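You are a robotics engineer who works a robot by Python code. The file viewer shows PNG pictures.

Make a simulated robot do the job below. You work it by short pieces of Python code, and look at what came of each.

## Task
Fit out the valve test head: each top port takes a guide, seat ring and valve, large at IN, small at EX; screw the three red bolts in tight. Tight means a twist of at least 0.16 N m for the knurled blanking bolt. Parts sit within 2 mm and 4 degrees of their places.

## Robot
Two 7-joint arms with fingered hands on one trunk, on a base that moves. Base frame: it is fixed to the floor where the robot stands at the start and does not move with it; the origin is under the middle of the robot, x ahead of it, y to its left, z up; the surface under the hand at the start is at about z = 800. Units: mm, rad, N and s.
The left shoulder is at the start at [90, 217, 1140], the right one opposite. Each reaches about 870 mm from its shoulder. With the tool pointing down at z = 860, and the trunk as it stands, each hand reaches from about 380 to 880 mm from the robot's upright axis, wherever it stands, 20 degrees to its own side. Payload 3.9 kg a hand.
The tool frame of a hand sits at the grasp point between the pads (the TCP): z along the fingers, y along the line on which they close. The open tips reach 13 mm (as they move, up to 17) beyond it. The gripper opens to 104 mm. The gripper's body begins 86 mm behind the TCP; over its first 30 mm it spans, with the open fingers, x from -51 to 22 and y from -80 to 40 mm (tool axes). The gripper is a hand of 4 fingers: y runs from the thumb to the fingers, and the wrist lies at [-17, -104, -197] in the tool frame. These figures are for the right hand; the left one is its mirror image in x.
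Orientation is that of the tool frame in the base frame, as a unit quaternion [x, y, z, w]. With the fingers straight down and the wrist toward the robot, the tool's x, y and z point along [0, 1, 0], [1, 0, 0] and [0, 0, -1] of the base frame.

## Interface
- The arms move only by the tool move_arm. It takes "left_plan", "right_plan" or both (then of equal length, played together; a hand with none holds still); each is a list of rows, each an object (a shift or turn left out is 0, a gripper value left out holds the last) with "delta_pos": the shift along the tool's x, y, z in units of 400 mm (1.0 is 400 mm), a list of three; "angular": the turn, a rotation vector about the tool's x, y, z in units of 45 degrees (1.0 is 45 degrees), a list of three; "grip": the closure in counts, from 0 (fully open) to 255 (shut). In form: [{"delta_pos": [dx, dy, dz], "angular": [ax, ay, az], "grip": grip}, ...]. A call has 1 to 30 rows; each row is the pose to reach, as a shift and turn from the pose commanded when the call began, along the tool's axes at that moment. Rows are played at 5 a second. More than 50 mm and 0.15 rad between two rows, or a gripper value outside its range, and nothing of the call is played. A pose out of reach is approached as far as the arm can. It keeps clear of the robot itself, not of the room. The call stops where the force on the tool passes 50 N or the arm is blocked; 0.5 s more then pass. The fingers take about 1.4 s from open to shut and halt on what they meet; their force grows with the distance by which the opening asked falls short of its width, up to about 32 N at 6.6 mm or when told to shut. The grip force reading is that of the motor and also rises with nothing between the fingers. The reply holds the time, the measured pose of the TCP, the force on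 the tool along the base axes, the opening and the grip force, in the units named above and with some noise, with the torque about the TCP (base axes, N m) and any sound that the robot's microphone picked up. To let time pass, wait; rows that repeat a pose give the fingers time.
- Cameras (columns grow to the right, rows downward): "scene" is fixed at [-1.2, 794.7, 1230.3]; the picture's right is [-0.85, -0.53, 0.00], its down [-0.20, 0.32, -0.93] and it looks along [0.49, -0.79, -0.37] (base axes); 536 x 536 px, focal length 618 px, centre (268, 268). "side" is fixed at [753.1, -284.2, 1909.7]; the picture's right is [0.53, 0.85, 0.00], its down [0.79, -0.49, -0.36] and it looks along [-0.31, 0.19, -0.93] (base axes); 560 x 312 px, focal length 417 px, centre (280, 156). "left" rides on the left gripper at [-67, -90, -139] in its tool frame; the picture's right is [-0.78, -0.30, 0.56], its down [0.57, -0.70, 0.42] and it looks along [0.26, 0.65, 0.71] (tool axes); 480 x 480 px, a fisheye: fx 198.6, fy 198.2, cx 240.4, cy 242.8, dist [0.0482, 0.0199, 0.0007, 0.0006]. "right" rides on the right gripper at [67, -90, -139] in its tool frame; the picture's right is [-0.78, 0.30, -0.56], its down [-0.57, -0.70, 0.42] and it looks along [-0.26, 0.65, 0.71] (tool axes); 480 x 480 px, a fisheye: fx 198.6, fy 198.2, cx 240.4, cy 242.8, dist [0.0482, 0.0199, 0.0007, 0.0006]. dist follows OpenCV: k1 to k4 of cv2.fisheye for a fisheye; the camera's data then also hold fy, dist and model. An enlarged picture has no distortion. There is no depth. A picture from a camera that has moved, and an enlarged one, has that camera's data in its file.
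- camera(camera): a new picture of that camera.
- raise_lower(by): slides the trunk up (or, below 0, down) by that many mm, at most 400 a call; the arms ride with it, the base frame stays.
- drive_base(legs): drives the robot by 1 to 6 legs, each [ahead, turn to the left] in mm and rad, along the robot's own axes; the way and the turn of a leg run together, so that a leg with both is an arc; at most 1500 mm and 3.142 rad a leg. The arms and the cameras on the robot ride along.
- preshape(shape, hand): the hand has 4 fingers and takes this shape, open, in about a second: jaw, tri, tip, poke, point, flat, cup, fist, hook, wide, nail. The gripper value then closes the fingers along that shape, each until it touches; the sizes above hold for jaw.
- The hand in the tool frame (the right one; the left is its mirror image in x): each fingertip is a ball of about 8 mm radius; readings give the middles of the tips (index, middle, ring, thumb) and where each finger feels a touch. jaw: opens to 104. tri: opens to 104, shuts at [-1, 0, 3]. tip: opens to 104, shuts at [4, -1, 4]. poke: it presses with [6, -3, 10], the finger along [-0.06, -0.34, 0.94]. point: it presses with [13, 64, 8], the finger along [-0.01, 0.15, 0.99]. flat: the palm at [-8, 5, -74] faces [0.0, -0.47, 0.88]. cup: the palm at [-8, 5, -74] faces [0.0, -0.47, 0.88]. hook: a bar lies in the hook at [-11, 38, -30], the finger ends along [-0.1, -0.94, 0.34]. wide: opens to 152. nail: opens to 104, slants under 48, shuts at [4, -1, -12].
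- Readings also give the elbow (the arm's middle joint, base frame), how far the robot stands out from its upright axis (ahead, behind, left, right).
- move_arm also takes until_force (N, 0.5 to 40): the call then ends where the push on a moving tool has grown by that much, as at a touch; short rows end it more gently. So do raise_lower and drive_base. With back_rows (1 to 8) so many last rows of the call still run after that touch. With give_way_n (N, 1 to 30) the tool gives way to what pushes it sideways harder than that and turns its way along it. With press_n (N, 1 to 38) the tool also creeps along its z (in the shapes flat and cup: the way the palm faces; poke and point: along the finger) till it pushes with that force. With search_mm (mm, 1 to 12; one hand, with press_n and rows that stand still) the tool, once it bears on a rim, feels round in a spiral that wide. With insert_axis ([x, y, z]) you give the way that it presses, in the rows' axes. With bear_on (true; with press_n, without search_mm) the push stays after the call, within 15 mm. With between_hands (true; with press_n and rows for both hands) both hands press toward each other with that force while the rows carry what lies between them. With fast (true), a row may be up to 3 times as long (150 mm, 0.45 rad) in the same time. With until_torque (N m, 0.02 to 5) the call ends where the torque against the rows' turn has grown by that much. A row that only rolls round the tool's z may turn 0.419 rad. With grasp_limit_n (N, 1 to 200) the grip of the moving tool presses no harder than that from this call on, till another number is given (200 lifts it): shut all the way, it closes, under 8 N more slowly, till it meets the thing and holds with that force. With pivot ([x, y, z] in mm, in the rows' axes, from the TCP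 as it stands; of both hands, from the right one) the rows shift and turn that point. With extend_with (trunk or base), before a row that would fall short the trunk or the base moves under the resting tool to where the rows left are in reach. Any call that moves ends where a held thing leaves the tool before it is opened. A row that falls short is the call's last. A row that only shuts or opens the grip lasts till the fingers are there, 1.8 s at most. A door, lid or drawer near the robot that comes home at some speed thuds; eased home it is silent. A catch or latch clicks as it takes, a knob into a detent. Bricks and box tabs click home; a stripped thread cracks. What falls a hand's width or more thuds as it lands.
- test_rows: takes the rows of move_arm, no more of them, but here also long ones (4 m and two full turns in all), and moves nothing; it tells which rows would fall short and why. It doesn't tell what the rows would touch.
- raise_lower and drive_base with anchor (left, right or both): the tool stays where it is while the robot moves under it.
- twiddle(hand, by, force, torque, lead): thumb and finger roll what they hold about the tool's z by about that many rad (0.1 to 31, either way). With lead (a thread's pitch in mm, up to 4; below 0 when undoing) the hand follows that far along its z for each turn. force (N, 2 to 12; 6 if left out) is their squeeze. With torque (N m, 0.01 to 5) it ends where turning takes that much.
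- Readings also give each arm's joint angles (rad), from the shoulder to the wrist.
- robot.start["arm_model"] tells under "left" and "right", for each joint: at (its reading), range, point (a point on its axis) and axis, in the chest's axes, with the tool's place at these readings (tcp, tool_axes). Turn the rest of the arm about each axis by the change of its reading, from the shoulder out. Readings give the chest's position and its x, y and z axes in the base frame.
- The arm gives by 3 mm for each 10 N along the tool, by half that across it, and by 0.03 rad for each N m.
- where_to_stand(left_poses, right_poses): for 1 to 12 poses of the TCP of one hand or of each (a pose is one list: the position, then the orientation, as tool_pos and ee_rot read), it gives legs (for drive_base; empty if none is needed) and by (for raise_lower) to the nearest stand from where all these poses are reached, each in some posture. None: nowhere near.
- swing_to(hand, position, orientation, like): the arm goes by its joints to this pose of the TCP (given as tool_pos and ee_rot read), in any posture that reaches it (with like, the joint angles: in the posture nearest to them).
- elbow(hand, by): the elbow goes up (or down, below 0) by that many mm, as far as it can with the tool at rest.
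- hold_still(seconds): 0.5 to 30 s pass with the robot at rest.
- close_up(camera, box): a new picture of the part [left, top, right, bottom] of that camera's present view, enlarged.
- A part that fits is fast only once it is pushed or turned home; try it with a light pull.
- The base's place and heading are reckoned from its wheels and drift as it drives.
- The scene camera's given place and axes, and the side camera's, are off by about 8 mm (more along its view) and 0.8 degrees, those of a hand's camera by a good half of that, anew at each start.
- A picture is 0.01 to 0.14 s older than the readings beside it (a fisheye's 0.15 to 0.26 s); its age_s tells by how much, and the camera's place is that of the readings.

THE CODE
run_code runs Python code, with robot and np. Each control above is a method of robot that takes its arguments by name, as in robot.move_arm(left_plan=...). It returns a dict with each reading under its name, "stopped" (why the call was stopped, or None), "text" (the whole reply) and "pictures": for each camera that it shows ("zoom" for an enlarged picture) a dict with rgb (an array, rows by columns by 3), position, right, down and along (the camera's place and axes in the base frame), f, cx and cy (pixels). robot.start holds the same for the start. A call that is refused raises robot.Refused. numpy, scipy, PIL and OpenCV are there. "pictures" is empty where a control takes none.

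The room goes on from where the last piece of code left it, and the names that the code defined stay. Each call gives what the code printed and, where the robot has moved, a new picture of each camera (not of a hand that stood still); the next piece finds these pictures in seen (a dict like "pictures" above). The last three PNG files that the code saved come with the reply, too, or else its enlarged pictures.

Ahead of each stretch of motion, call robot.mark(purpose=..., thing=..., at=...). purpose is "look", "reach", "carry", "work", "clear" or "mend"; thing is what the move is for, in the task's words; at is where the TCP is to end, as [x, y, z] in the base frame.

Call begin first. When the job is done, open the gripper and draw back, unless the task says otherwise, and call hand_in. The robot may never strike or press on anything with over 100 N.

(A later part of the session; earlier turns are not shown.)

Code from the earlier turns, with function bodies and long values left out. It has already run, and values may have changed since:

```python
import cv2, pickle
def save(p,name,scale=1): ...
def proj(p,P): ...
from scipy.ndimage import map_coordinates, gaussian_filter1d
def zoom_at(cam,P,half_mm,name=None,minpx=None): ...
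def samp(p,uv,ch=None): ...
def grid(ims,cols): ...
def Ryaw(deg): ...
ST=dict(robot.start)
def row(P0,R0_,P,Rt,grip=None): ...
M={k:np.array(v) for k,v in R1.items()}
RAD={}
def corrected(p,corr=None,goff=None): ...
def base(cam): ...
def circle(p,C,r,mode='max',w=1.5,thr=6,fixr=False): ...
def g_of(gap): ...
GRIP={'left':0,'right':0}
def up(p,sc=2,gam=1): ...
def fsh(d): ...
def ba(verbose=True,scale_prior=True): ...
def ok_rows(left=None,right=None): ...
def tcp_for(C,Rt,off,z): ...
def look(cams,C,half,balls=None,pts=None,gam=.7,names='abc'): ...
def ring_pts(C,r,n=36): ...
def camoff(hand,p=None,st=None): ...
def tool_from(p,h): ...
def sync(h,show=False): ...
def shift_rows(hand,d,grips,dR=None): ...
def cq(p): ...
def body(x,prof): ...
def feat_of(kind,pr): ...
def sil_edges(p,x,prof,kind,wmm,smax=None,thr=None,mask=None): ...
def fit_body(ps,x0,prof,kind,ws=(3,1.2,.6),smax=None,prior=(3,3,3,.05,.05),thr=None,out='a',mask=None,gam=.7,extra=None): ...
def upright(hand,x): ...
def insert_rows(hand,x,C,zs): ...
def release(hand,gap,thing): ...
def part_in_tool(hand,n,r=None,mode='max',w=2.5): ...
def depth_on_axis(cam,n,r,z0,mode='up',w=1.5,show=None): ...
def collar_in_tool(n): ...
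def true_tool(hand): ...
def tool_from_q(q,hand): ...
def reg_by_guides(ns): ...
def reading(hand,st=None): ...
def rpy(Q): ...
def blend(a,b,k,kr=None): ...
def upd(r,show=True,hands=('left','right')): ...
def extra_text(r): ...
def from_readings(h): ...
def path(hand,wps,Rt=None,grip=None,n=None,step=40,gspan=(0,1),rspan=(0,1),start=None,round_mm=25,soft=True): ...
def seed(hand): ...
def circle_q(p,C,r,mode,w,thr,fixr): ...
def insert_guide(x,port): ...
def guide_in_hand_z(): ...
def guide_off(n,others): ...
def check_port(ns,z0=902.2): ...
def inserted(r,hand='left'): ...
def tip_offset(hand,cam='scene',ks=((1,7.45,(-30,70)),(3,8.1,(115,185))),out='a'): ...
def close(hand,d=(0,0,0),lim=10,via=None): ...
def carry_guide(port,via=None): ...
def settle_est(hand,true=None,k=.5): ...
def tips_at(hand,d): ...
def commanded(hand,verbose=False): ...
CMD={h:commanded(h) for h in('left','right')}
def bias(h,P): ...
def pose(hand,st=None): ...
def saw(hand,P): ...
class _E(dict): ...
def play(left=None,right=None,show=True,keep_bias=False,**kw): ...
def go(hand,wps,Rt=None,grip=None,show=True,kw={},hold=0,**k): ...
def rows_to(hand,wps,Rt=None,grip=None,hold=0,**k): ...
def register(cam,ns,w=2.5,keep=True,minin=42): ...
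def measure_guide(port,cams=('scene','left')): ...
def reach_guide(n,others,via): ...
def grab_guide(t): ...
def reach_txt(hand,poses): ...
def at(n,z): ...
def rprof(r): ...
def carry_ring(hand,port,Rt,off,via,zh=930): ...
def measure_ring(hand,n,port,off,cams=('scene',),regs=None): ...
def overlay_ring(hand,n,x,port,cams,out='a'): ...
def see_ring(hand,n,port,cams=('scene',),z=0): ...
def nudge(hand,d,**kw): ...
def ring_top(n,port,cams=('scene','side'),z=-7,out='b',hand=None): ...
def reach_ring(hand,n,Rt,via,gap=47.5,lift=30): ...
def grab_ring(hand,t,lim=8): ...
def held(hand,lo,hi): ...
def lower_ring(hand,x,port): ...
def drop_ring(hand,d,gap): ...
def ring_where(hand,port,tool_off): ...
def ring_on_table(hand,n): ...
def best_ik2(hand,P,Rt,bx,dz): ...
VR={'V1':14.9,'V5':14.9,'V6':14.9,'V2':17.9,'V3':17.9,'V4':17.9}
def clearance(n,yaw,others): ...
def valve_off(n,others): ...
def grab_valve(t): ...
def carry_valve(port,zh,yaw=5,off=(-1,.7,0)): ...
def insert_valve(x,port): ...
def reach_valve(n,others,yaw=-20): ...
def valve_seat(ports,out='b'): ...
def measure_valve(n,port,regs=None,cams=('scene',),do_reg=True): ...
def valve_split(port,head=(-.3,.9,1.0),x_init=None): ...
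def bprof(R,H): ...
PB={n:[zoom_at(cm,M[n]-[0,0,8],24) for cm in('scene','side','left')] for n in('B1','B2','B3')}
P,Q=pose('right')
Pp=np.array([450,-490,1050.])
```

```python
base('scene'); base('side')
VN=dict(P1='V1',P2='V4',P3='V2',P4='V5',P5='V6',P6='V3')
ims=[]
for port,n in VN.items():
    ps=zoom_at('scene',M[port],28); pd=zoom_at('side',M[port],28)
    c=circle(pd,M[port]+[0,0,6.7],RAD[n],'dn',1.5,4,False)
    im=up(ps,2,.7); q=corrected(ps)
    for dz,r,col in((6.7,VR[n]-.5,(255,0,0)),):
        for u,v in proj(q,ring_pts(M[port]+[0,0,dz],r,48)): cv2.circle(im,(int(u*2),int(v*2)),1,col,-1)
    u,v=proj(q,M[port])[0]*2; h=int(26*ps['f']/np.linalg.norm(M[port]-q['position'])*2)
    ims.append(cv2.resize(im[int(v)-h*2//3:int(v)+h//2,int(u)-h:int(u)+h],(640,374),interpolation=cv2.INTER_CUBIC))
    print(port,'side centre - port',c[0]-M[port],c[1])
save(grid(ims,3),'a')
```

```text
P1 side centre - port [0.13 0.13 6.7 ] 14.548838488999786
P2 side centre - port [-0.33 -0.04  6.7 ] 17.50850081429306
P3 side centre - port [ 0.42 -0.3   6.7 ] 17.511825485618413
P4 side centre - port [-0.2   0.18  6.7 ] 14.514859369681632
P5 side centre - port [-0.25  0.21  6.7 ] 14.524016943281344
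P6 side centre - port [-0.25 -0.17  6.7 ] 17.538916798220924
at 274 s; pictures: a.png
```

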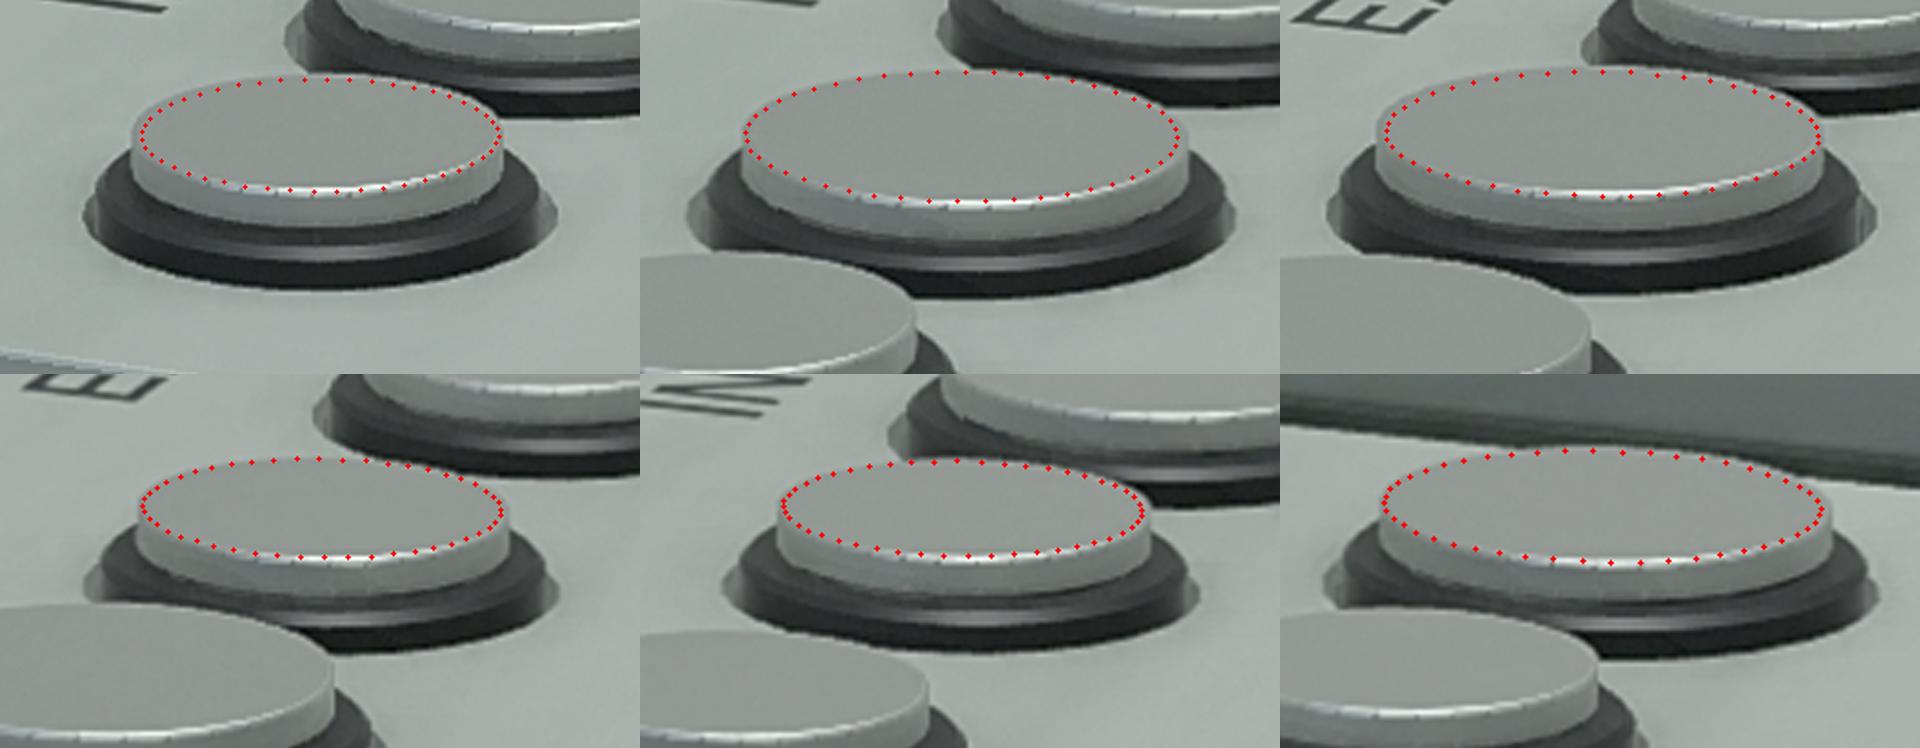

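```python
OFFB=np.array([-4.5,-1,0.]); ZB=837.2
Pb=tcp_for(M['B3'],Ryaw(10),OFFB,ZB)
robot.mark(purpose='reach',thing='red bolt',at=Pb.tolist())
r=robot.preshape(shape='tip',hand='left'); GRIP['left']=0; upd(r); print(ST['left_fingertips'])
print(CMD['left'][0],commanded('left',True)[0])
go('left',[Pb+[0,0,75],Pb+[0,0,24]],Ryaw(10),grip=g_of(42),step=42,gspan=(0,.7),hold=1,round_mm=40)
print(ST['left_fingertips'])
```

```text
t=274.9 stop=None
 left: read [ 466.1  309.5 1059.3] [ 0.07 -0.09 10.14] est [ 470.  310. 1060.] [ 0.  0. 10.] F[0.4, 0.3, -0.2] T[0.0, 0.01, -0.03] gap 101.8 gf 0.1
 right: read [ 452.  -490.4 1048.4] [  0.09  -0.06 -21.86] est [ 450. -490. 1050.] [  0.   0. -22.] F[0.4, 1.0, -0.4] T[0.0, 0.01, 0.0] gap 72.1 gf 0.1
[[-12.5, 56.3, 4.3], [12.1, -3.2, -45.8], [30.0, -6.8, -53.9], [0.8, -58.8, 1.6]]
 commanded [ 467.56  309.58 1059.9 ] [ 0.01  0.   10.  ] rms 0.48
[ 467.64  310.14 1059.61] [ 467.56  309.58 1059.9 ]
t=277.4 stop=None
 left: read [486.3 179.6 860.6] [ 0.16 -0.01 10.23] est [487.51 178.9  861.2 ] [ 0.  0. 10.] F[-0.5, 0.3, -0.2] T[0.02, 0.01, 0.0] gap 41.8 gf 0.1
[[-9.1, 28.6, 3.9], [11.4, -4.1, -46.2], [30.0, -6.8, -53.9], [-0.3, -30.2, 3.4]]
at 277 s; pictures: scene, left, side
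```

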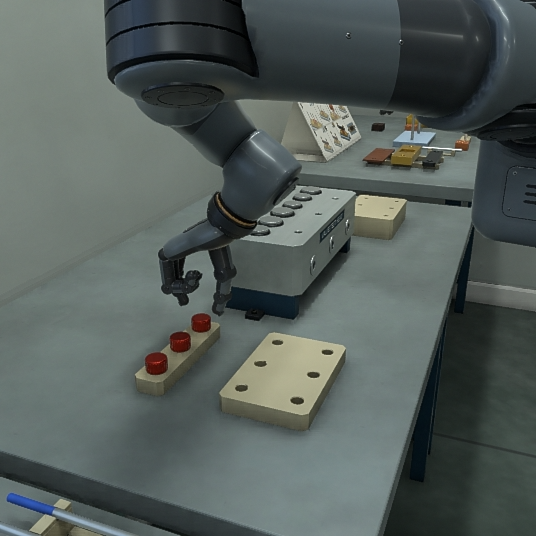

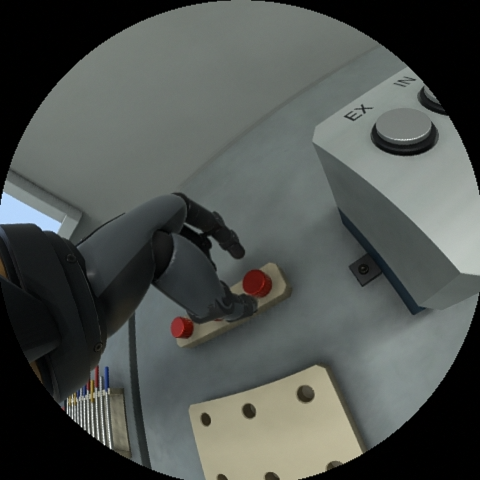

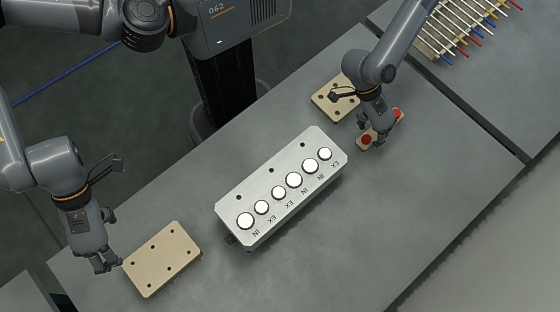

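```python
BP=bprof(13.1,16)
def bolt_off(n,out='a'):
    seed('left'); P,Q=true_tool('left'); p=zoom_at('left',M[n]-[0,0,6],24)
    x=fit_body([p],np.array([*(M[n]-[0,0,16]),0,0]),BP,'red',ws=(3,1.2,.6),prior=(4,4,.02,.001,.001),out=out)
    t=Q.T@(x[:3]+[0,0,16]-P); print(' top in tool',t,'seen-map',x[:3]+[0,0,16]-M[n]); return t
t=bolt_off('B3')
o=tip_offset('left',ks=((0,7.45,(-30,100)),(3,8.1,(90,200))),out='b'); print(o)
```

```text
fit [487.11 174.14 821.8 ] lean deg [0. 0.] sd [0.03 0.03 0.02] [0.06 0.06] [('left', 81, 113, np.float64(0.06))]
 top in tool [-4.62 -1.22 23.4 ] seen-map [-0.19 -0.16  0.  ]
  tip 0 right,down [0.7  0.55] 0.35
  tip 3 right,down [-0.95 -0.2 ] 0.35
[-0.13  0.17]
at 277 s; pictures: a.png, b.png
```

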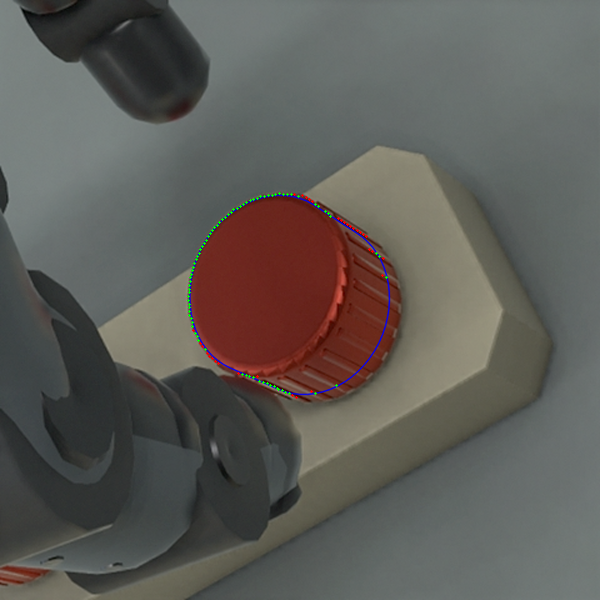

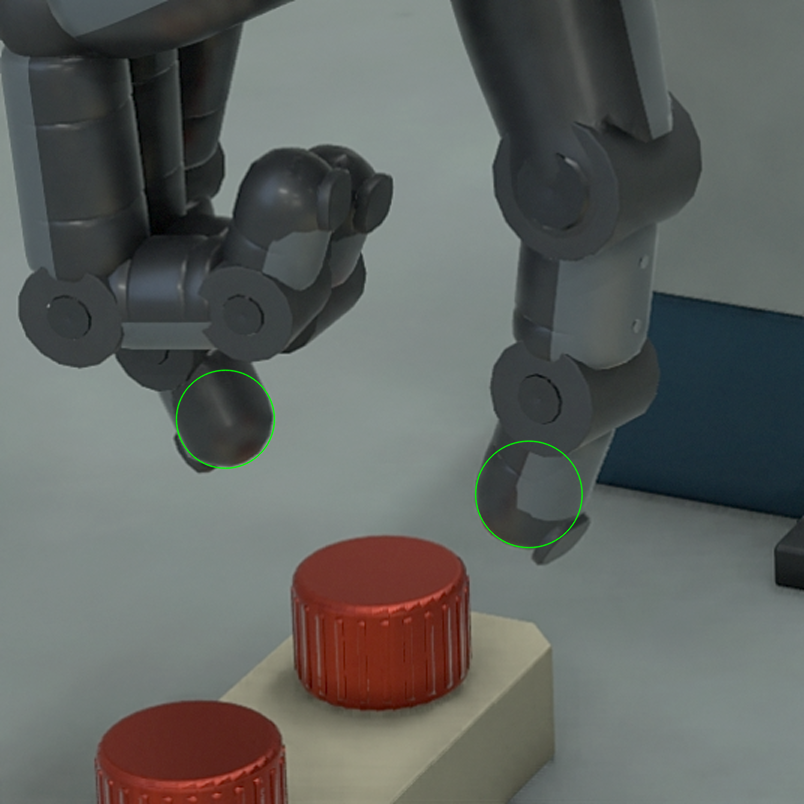

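```python
base('scene'); base('side'); seed('left'); P,Q=true_tool('left')
ps=[zoom_at(cm,M['B3']-[0,0,8],24) for cm in('scene','side','left')]
for R,H in((13,18),(13.3,18),(13.5,18),(13.3,17.5)):
    x=fit_body(ps,np.array([*M['B3'][:2],820,0,0]),bprof(R,H),'any',ws=(2,1.,.5),thr=2.5,prior=(3,3,3,.001,.001),out='a' if (R,H)==(13.3,18) else None)
    print(R,H,Q.T@(x[:3]+[0,0,H]-P))
```

```text
fit [487.01 174.09 820.17] lean deg [-0.02  0.  ] sd [0.02 0.02 0.03] [0.06 0.06] [('scene', 71, 89, np.float64(0.05)), ('side', 36, 36, np.float64(0.14)), ('left', 93, 129, np.float64(0.08))]
13 18 [-4.65 -1.32 23.03]
 fit [486.92 174.09 819.82] lean deg [-0.03  0.06] sd [0.02 0.02 0.03] [0.06 0.06] [('scene', 69, 95, np.float64(0.03)), ('side', 25, 25, np.float64(0.0)), ('left', 104, 139, np.float64(0.07))]
13.3 18 [-4.64 -1.41 23.38]
 fit [486.94 174.04 819.66] lean deg [0.   0.01] sd [0.02 0.02 0.03] [0.06 0.06] [('scene', 73, 101, np.float64(0.04)), ('side', 19, 19, np.float64(-0.16)), ('left', 120, 155, np.float64(-0.04))]
13.5 18 [-4.69 -1.4  23.53]
 fit [486.95 174.1  820.34] lean deg [-0.03  0.04] sd [0.02 0.02 0.03] [0.06 0.06] [('scene', 52, 80, np.float64(0.06)), ('side', 27, 27, np.float64(-0.06)), ('left', 97, 140, np.float64(0.02))]
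13.3 17.5 [-4.64 -1.39 23.36]
at 277 s; pictures: none, as the robot has not moved
```

```python
BH=18.; BP=bprof(13.3,BH); ZB=836.0; OFFB=np.array([-4.4,-.6,0.])
for n in('B1','B2','B3'): M[n][2]=838.
M['B3'][:2]=[486.95,174.1]
P,Q=pose('left'); d=Q@(np.array([-4.65,-1.35,0])-OFFB); d[2]=ZB-P[2]
rows=shift_rows('left',d,[GRIP['left']]*3)
C0,Q0=CMD['left']
rows=[row(C0,Q0,C0+d*u,Q0,g) for u,g in((.4,GRIP['left']),(.85,GRIP['left']),(1,g_of(36)),(1,255))]
r=play(left=rows,grasp_limit_n=10); print(ST['left_fingertips'],ST.get('left_touch'))
```

```text
t=279.7 stop=None
 left: read [485.4 179.  836.7] [ 0.16 -0.01 10.23] est [486.81 178.53 836.  ] [ 0.  0. 10.] F[0.5, -0.4, 0.6] T[0.01, -0.01, -0.02] gap 21.1 gf 9.7
[[-7.4, 16.4, 4.3], [10.9, -2.9, -50.4], [29.9, -6.8, -59.5], [1.8, -19.2, 1.7]] [[-8.5, 12.6, 3.9], None, None, [1.3, -13.4, 3.9]]
at 280 s; pictures: scene, left, side
```

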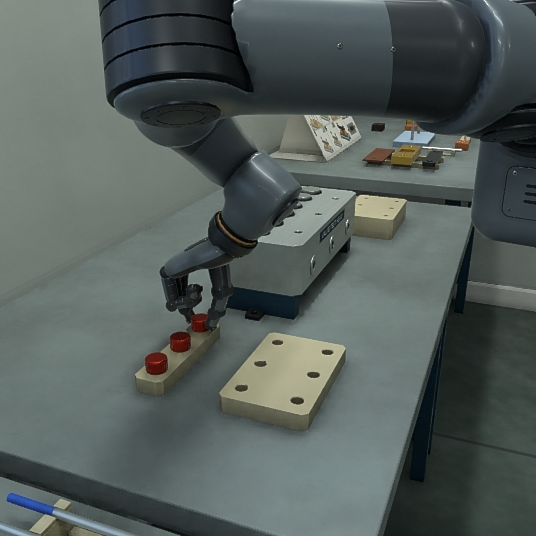

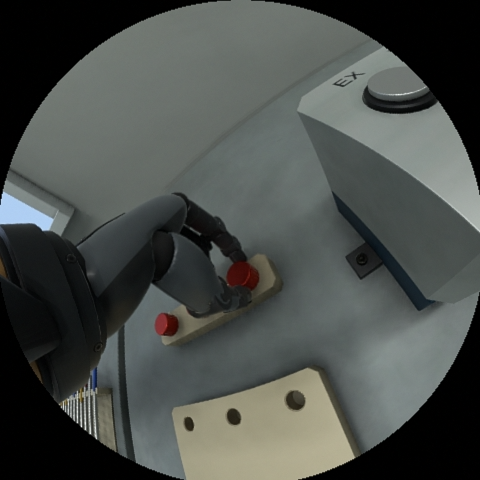

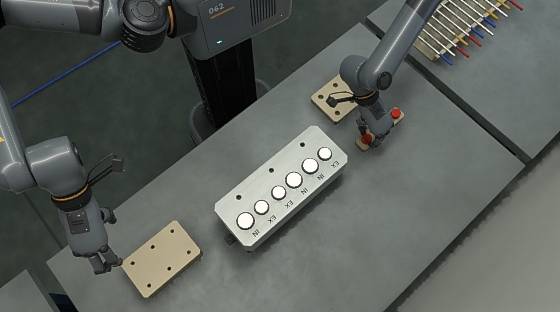

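```python
def carry_bolt(hole,zh,yaw):
    Ph=tcp_for(M[hole],Ryaw(yaw),OFFB,zh)
    robot.mark(purpose='carry',thing='red bolt',at=[float(Ph[0]),float(Ph[1]),948.])
    C0,Q0=CMD['left']; lift=[row(C0,Q0,C0+[0,0,z],Q0) for z in(4,12,26)]
    top=985.
    w=[np.array([C0[0],C0[1],top])]+[a-bias('left',a) for a in(np.array([Ph[0],Ph[1],top]),Ph)]
    rows=path('left',w,Ryaw(yaw),None,start=(C0+[0,0,26],Q0),step=40,rspan=(.25,.85),round_mm=45)
    for x in rows: x['delta_pos']=[float(v) for v in np.array(x['delta_pos'])+Q0.T@np.array([0,0,26.])/400]
    rows=lift+rows+[rows[-1]]; ok_rows(left=rows); r=play(left=rows); print(' ',ST['left_fingertips'],ST.get('left_touch')); return r
r=carry_bolt('H3',963,0)
register('left',['H1','H2','H3','T3','T4','T5','T6'],minin=40,keep=False)
look(['scene','left'],M['H3']+[0,0,22],36)
```

```text
(commanded pose read back) [ 469.13 -214.59  962.63]
t=284.0 stop=None
 left: read [ 471.5 -218.6  961.2] [-0.24 -0.08  0.16] est [ 471.75 -214.85  962.88] [-0.02 -0.01  0.  ] F[0.3, 0.0, -0.3] T[-0.02, -0.01, -0.04] gap 20.2 gf 9.8
  [[-7.4, 16.4, 4.3], [10.6, -1.9, -58.2], [29.9, -3.7, -63.8], [0.2, -20.2, 2.8]] [[-7.6, 12.2, 3.7], None, None, [-0.7, -14.0, 3.4]]
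 reg left ['H1', 'H2'] rms 0.31 true [ 472.16 -217.13  963.19] [-0.1  -0.04  0.2 ] true-est [ 0.41 -2.29  0.31] true-cmd [ 3.02 -2.54  0.56] true-camread [ 0.87 -2.63  0.83]
at 284 s; pictures: scene, left, side, a.png, b.png
```

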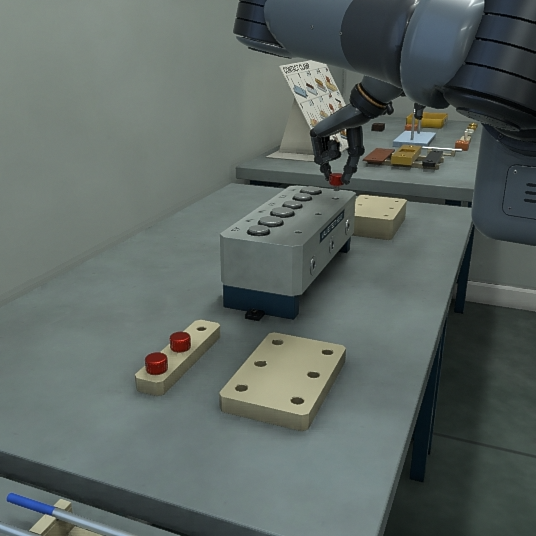

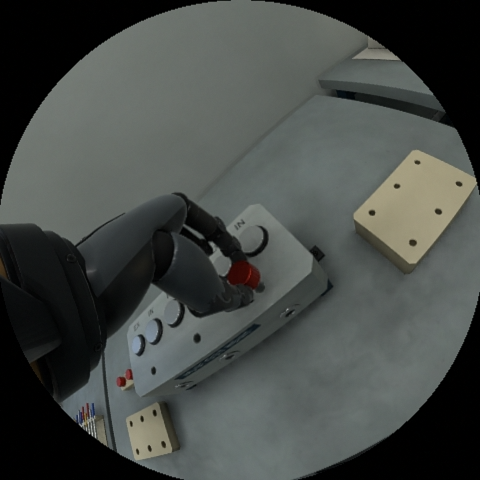

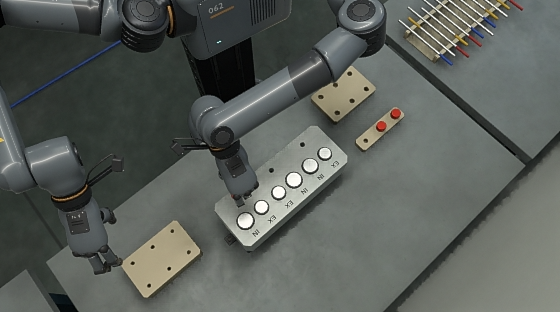

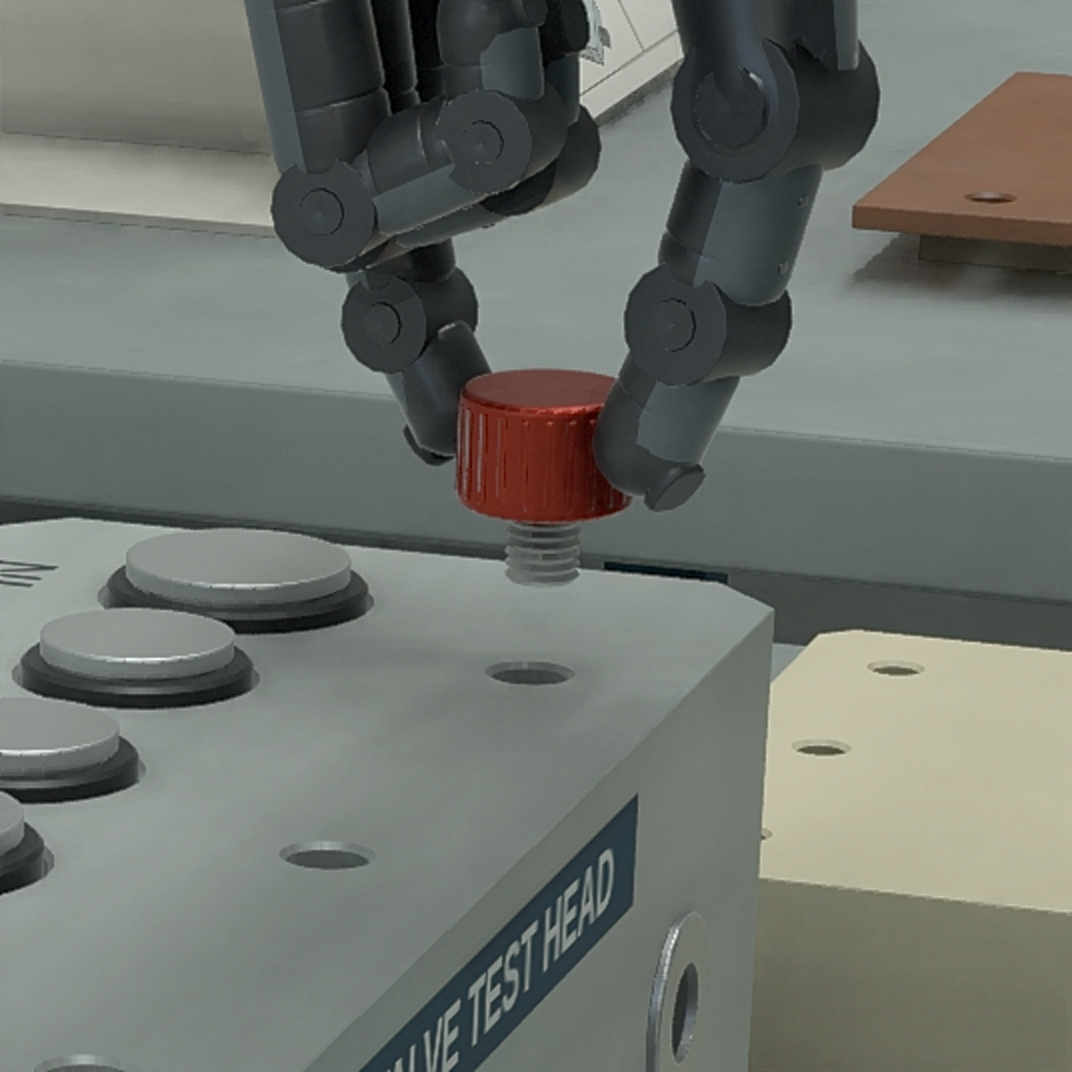

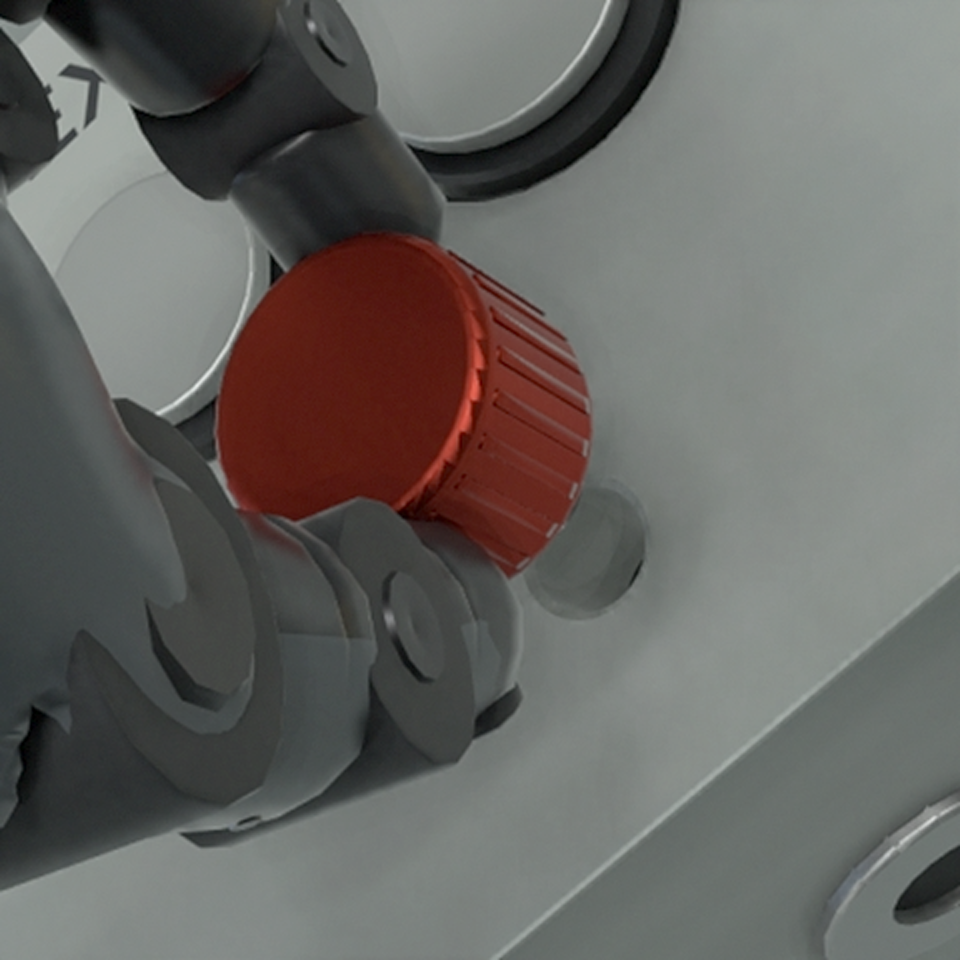

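```python
P,Q=true_tool('left'); Hc=P+Q@[-4.0,-.9,16]
psn=zoom_at('scene',Hc,20); ph=zoom_at('left',Hc+[0,0,6],24)
print(psn['rgb'].shape,psn['f'])
x0=np.array([*Hc,0,0])
x=fit_body([psn,ph],x0,BP,'red',ws=(2.5,1.2,.6),prior=(3,3,1,.05,.05),out='a')
print('head bottom - hole',x[:3]-M['H3'],'in tool',Q.T@(x[:3]-P))
q=corrected(psn); u,v=proj(q,x[:3]-[0,0,6])[0]; ppm=psn['f']/((x[:3]-q['position'])@q['along']); print(ppm)
crop=psn['rgb'][int(v)-50:int(v)+40,int(u)-45:int(u)+45]
save(cv2.resize((255*(crop/255.)**.8).astype(np.uint8),None,fx=10,fy=10,interpolation=cv2.INTER_CUBIC),'b')
# brightness along the near side of the shank
dirc=q['position']-x[:3]; dirc[2]=0; dirc/=np.linalg.norm(dirc)
zs=np.arange(-13,-2,.05); pr=samp(psn,proj(q,x[:3]+dirc*5.6+zs[:,None]*np.array([0,0,1.])),'rgb').mean(1)
pr=pr-gaussian_filter1d(pr,25)
for pt in(1.25,1.5,1.75,2,2.25,2.5): print(pt,abs((pr*np.exp(2j*np.pi*zs/pt)).mean()).round(2))
```

```text
(536, 536, 3) 3678.5
 fit [ 471.18 -221.68  946.89] lean deg [1.1  0.11] sd [0.05 0.04 0.03] [0.3 0.2] [('scene', 69, 72, np.float64(-0.0)), ('left', 83, 134, np.float64(0.07))]
head bottom - hole [ 0.23 -2.71 26.5 ] in tool [-4.51 -1.01 16.31]
3.2413963864329154
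1.25 1.37
1.5 2.93
1.75 5.46
2 3.86
2.25 1.09
2.5 2.05
at 284 s; pictures: a.png, b.png
```

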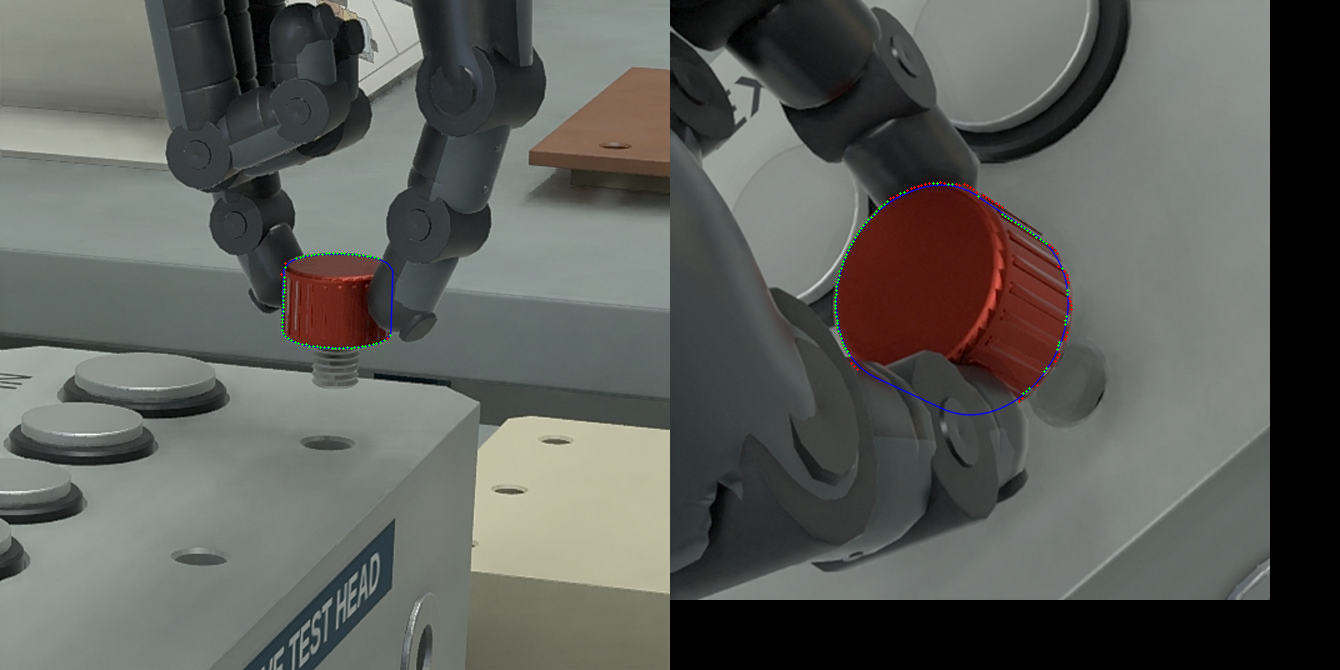

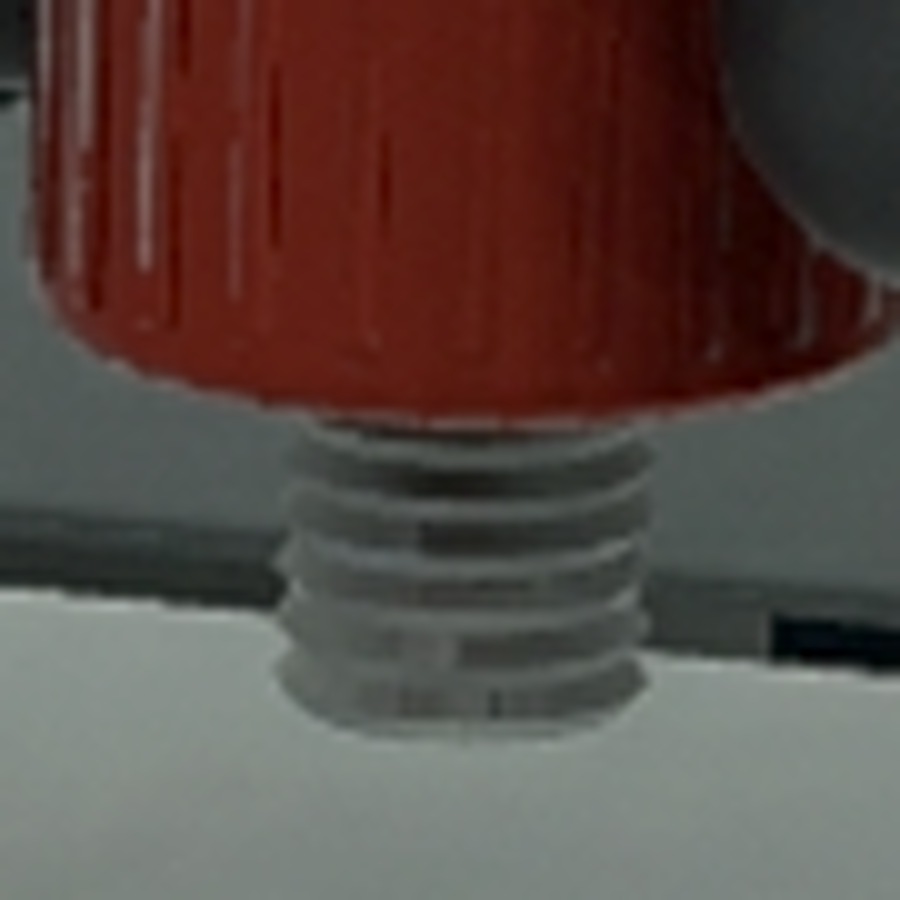

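```python
SH=12.5
xt=x.copy(); xt[3:]*=.6; xt[:2]-=xt[3:]*SH; xt[2]-=SH
P,Q=pose('left'); z=P[2]; print(P,xt[:3]-M['H3'])
h=xt[2]-M['H3'][2]
rows=insert_rows('left',xt,M['H3'],[z-3,z-7,z-h+2,z-h-1,z-h-3,z-h-5,z-h-7,z-h-9])
ok_rows(left=rows); r=play(left=rows,until_force=2.5,keep_bias=True); print(r['text'][:900])
print('sunk',z-h-pose('left')[0][2])
look(['scene','left'],M['H3']+[0,0,14],26)
```

```text
[ 472.16 -217.13  963.19] [ 0.08 -2.73 14.  ]
  (commanded pose read back) [ 468.53 -211.76  946.66]
t=285.9 stop=stopped in row 7 (left hand): the force on the tool changed by as much as was asked; the commanded pose now lies on the row's line, as far along as the tool got
 left: read [ 469.7 -213.1  944.9] [ 0.16 -0.32  0.16] est [ 471.55 -214.3   947.22] [ 0.06 -0.66 -0.02] F[-0.1, 0.2, -1.1] T[-0.02, 0.0, -0.02] gap 20.1 gf 10.0
  >> ["stopped in row 7 (left hand): the force on the tool changed by as much as was asked; the commanded pose now lies on the row's line, as far along as the tool got"]
clock: 285.9
left_tool_pos: [469.7, -213.1, 944.9]
left_ee_rot: [0.706, 0.708, 0.003, 0.001]
left_ft_force: [-0.1, 0.2, -1.1]
left_wrist_torque: [-0.02, 0.0, -0.02]
left_finger_gap: 20.1
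left_finger_force: 10.0
left_shape: tip
left_fingertips: [[-7.4, 16.4, 4.3], [10.6, -1.9, -58.2], [29.9, -3.7, -63.8], [-0.2, -18.5, 3.0]]
left_touch: [[-9.1, 12.2, 3.6], -, -, [-2.4, -13.2, 3.2]]
left_joint angles: [1.756, 0.169, -1.429, 1.431, -2.065, 1.456, -1.457]
left_elbow: [390.4, 135.0, 1227.5]
right_tool_pos: [451.4, -490.8, 1049.2]
right_ee_rot: [0.827, 0.562, 0.002, 0.0]
right_ft_force: [-0.6, -1.3, 0.4]
right_wrist_torque: [-0.04, 0.0, -0.02]
right_finger_gap: 72.1
right_finger_force: 0.1
right_shape: tri
right_fingertips: [[11.9, 42.1, 4.0], [-11.7, 43.2, 4.1], [-30.1, -6.5, -53.7], [0.0, -43.7, 3.1]]
right_joint angles: [1.286, 2.351, -1.442, 1.998, -1.431, 0.812, -2.752]
right_elbow: [7.0,
sunk 1.9700797365525204
at 286 s; pictures: scene, left, side, a.png, b.png
```

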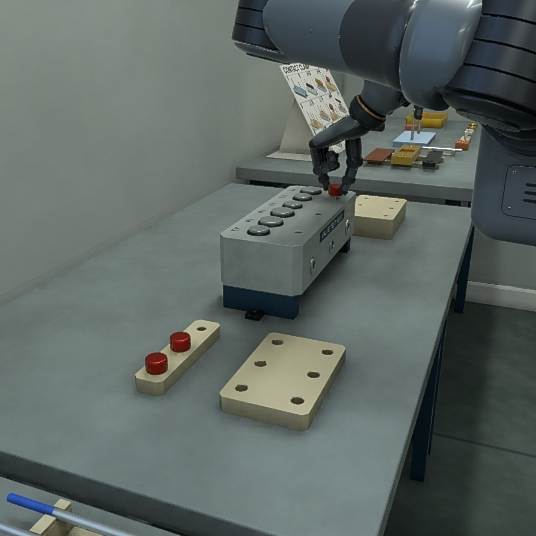

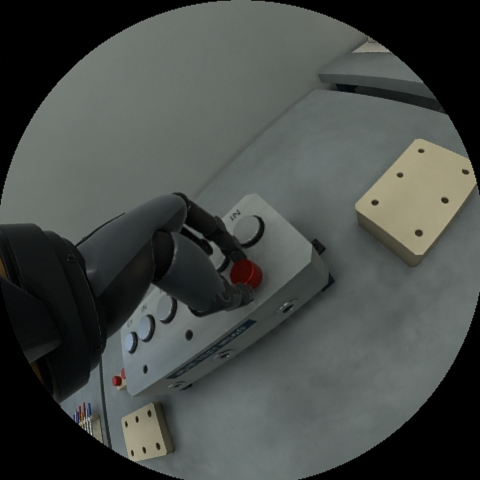

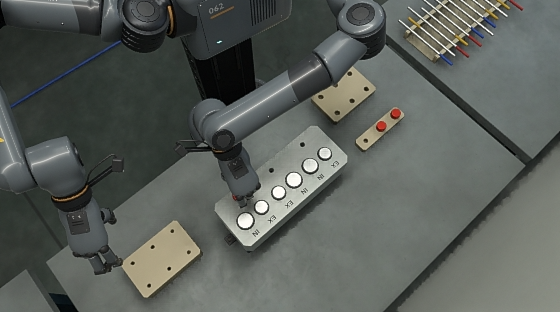

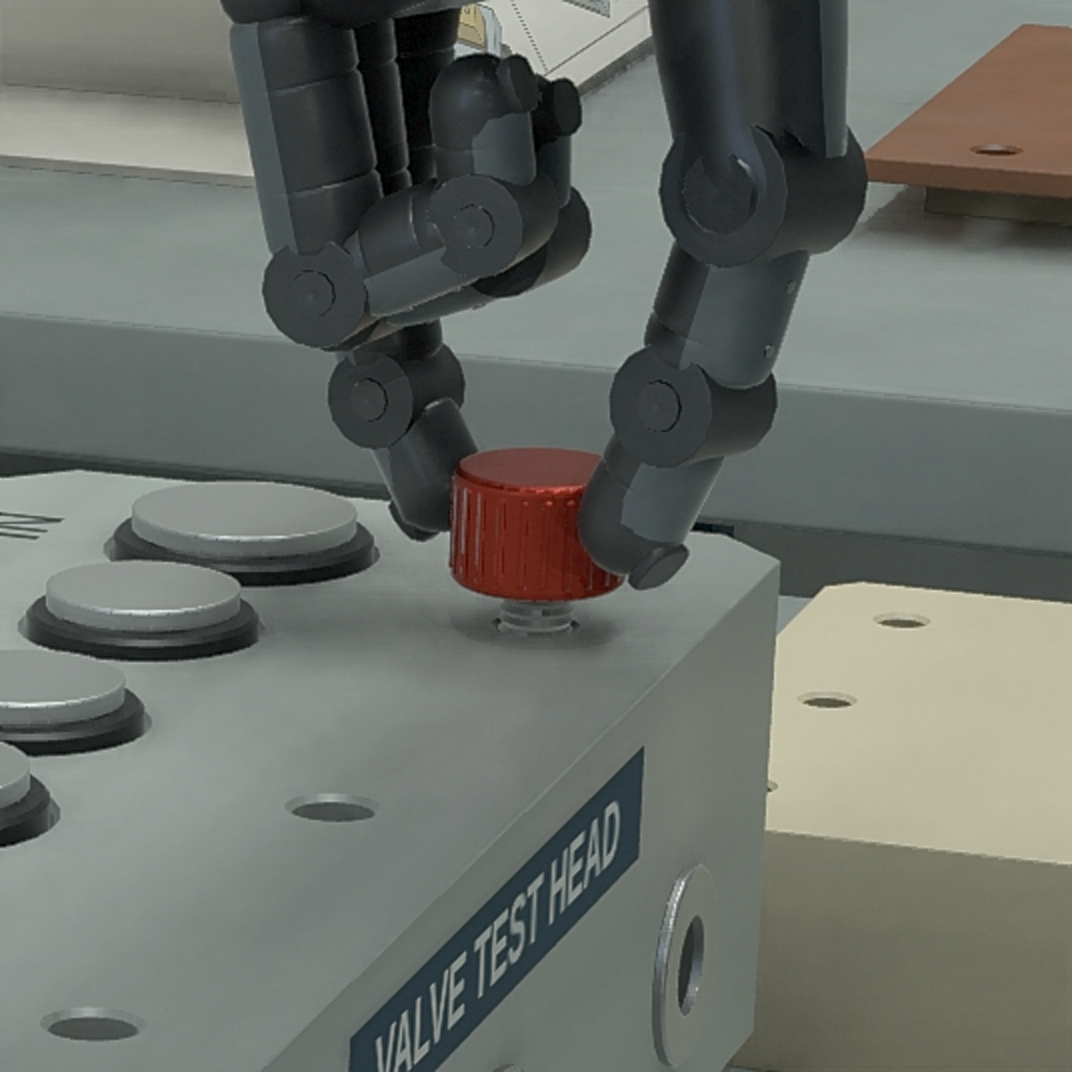

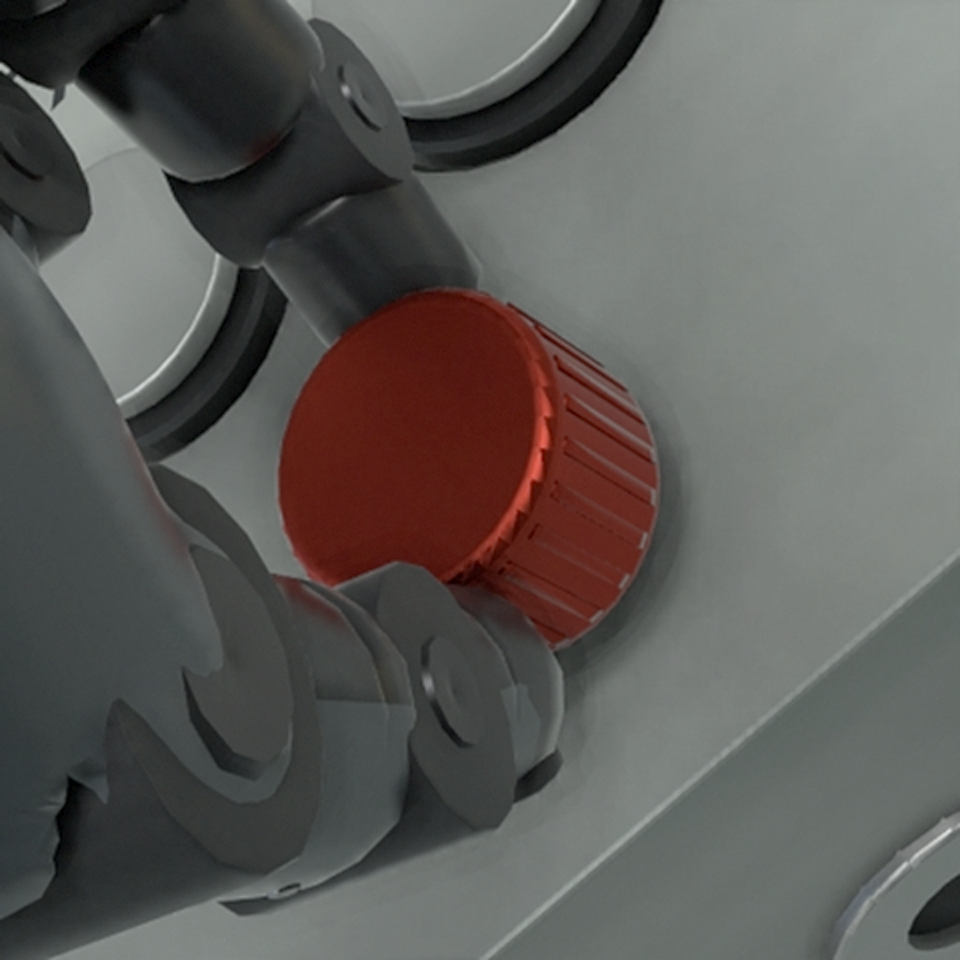

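```python
def bolt_state(hole,z0=6,out='a',hand=True,free=1.0):
    base('scene'); C=M[hole]
    ps=[zoom_at('scene',C+[0,0,z0+8],22)]
    x=np.array([*(C+[0,0,z0]),0,0])
    x=fit_body(ps,x,BP,'red',ws=(5,2.5,1.2,.6),prior=(.15,.15,6,.05,.05),out=out)
    print(' gap under the head',round(x[2]-C[2],2),'off',x[:2]-C[:2],'| TCP est over the top',round(pose('left')[0][2]-C[2],1)); return x
xb=bolt_state('H3',9)
register('left',['H1','H2'],minin=40,keep=False)
P,Q=true_tool('left'); ph=zoom_at('left',M['H3']+[0,0,18],24); psn=zoom_at('scene',M['H3']+[0,0,18],22)
x=fit_body([psn,ph],xb,BP,'red',ws=(2.5,1.2,.6),prior=(3,3,1,.05,.05),out='b')
print('head bottom - hole',x[:3]-M['H3'],'in tool',Q.T@(x[:3]-P))
```

```text
fit [ 470.76 -219.05  927.58] lean deg [ 0.07 -0.09] sd [0.09 0.14 0.05] [0.3  0.23] [('scene', 71, 71, np.float64(-0.02))]
 gap under the head 7.19 off [-0.19 -0.09] | TCP est over the top 26.8
 reg left ['H1', 'H2'] rms 0.16 true [ 470.48 -213.38  946.66] [-0.03 -0.63  0.13] true-est [-1.07  0.92 -0.56] true-cmd [ 1.96 -1.62  0.  ] true-camread [ 0.63 -1.59  2.35]
 fit [ 472.16 -219.54  927.34] lean deg [-0.53 -0.14] sd [0.06 0.04 0.03] [0.37 0.24] [('scene', 60, 64, np.float64(-0.02)), ('left', 69, 116, np.float64(0.06))]
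head bottom - hole [ 1.21 -0.58  6.95] in tool [-6.16  1.45 19.34]
at 286 s; pictures: a.png, b.png
```

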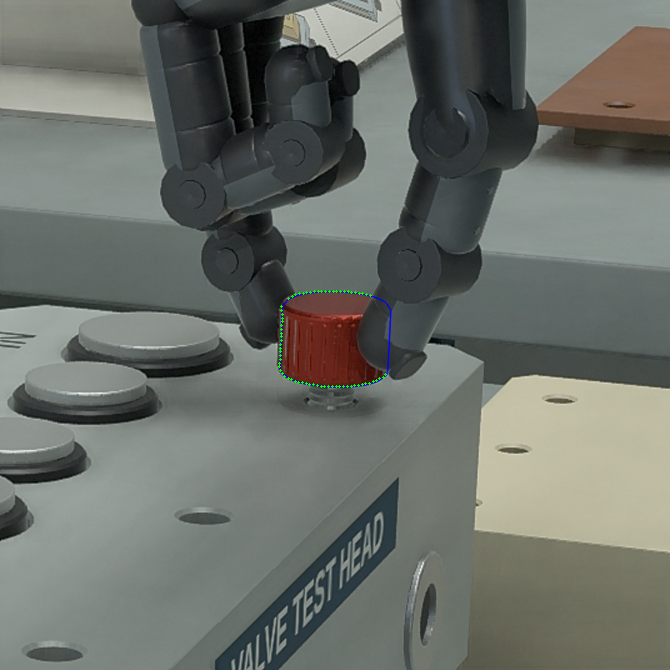

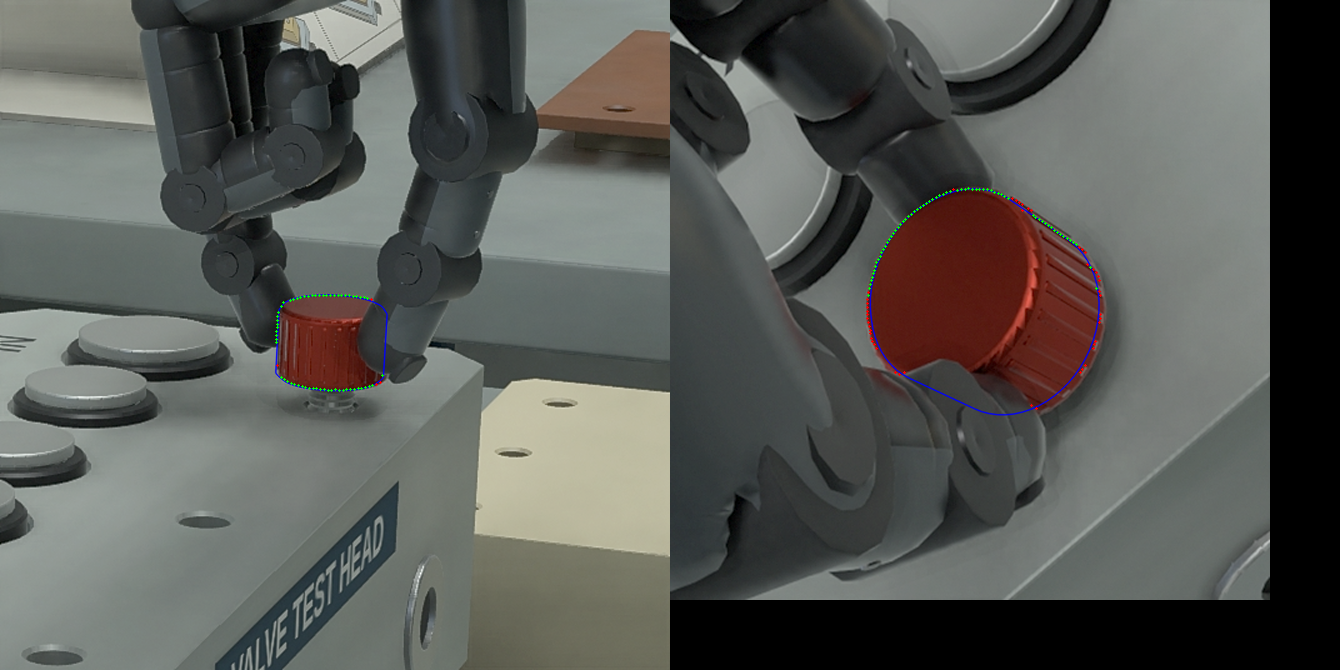

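```python
r=robot.hold_still(seconds=.5); upd(r,True,('left',)); print(ST['left_mean force'])
xb=bolt_state('H3',8)
register('left',['H1','H2'],minin=40,keep=False)
P,Q=true_tool('left'); ph=zoom_at('left',M['H3']+[0,0,18],24); psn=zoom_at('scene',M['H3']+[0,0,18],22)
x=fit_body([psn,ph],xb,BP,'red',ws=(2.5,1.2,.6),prior=(3,3,1,.05,.05),out='b')
print('head bottom - hole',x[:3]-M['H3'],'in tool',Q.T@(x[:3]-P))
```

```text
t=286.4 stop=None
 left: read [ 469.5 -211.8  946. ] [-0.   -0.49  0.08] est [ 470.48 -213.38  946.66] [ 0.06 -0.66 -0.02] F[0.4, -0.1, -0.1] T[0.0, -0.07, 0.01] gap 21.5 gf 4.0
[0.22, 0.14, -0.65]
 fit [ 470.63 -219.12  930.24] lean deg [-2.15 -0.04] sd [0.13 0.14 0.05] [0.39 0.29] [('scene', 53, 58, np.float64(-0.01))]
 gap under the head 9.85 off [-0.32 -0.15] | TCP est over the top 26.3
 reg left ['H1', 'H2'] rms 0.17 true [ 470.09 -212.59  947.54] [ 0.1  -0.68  0.17] true-est [-0.39  0.78  0.88] true-cmd [ 1.57 -0.84  0.88] true-camread [ 1.16 -3.59  1.02]
 fit [ 469.86 -219.19  930.39] lean deg [-0.89  0.71] sd [0.06 0.04 0.03] [0.32 0.23] [('scene', 69, 71, np.float64(-0.02)), ('left', 89, 134, np.float64(0.11))]
head bottom - hole [-1.09 -0.23 10.  ] in tool [-6.63 -0.46 17.13]
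at 286 s; pictures: scene, side, a.png, b.png
```

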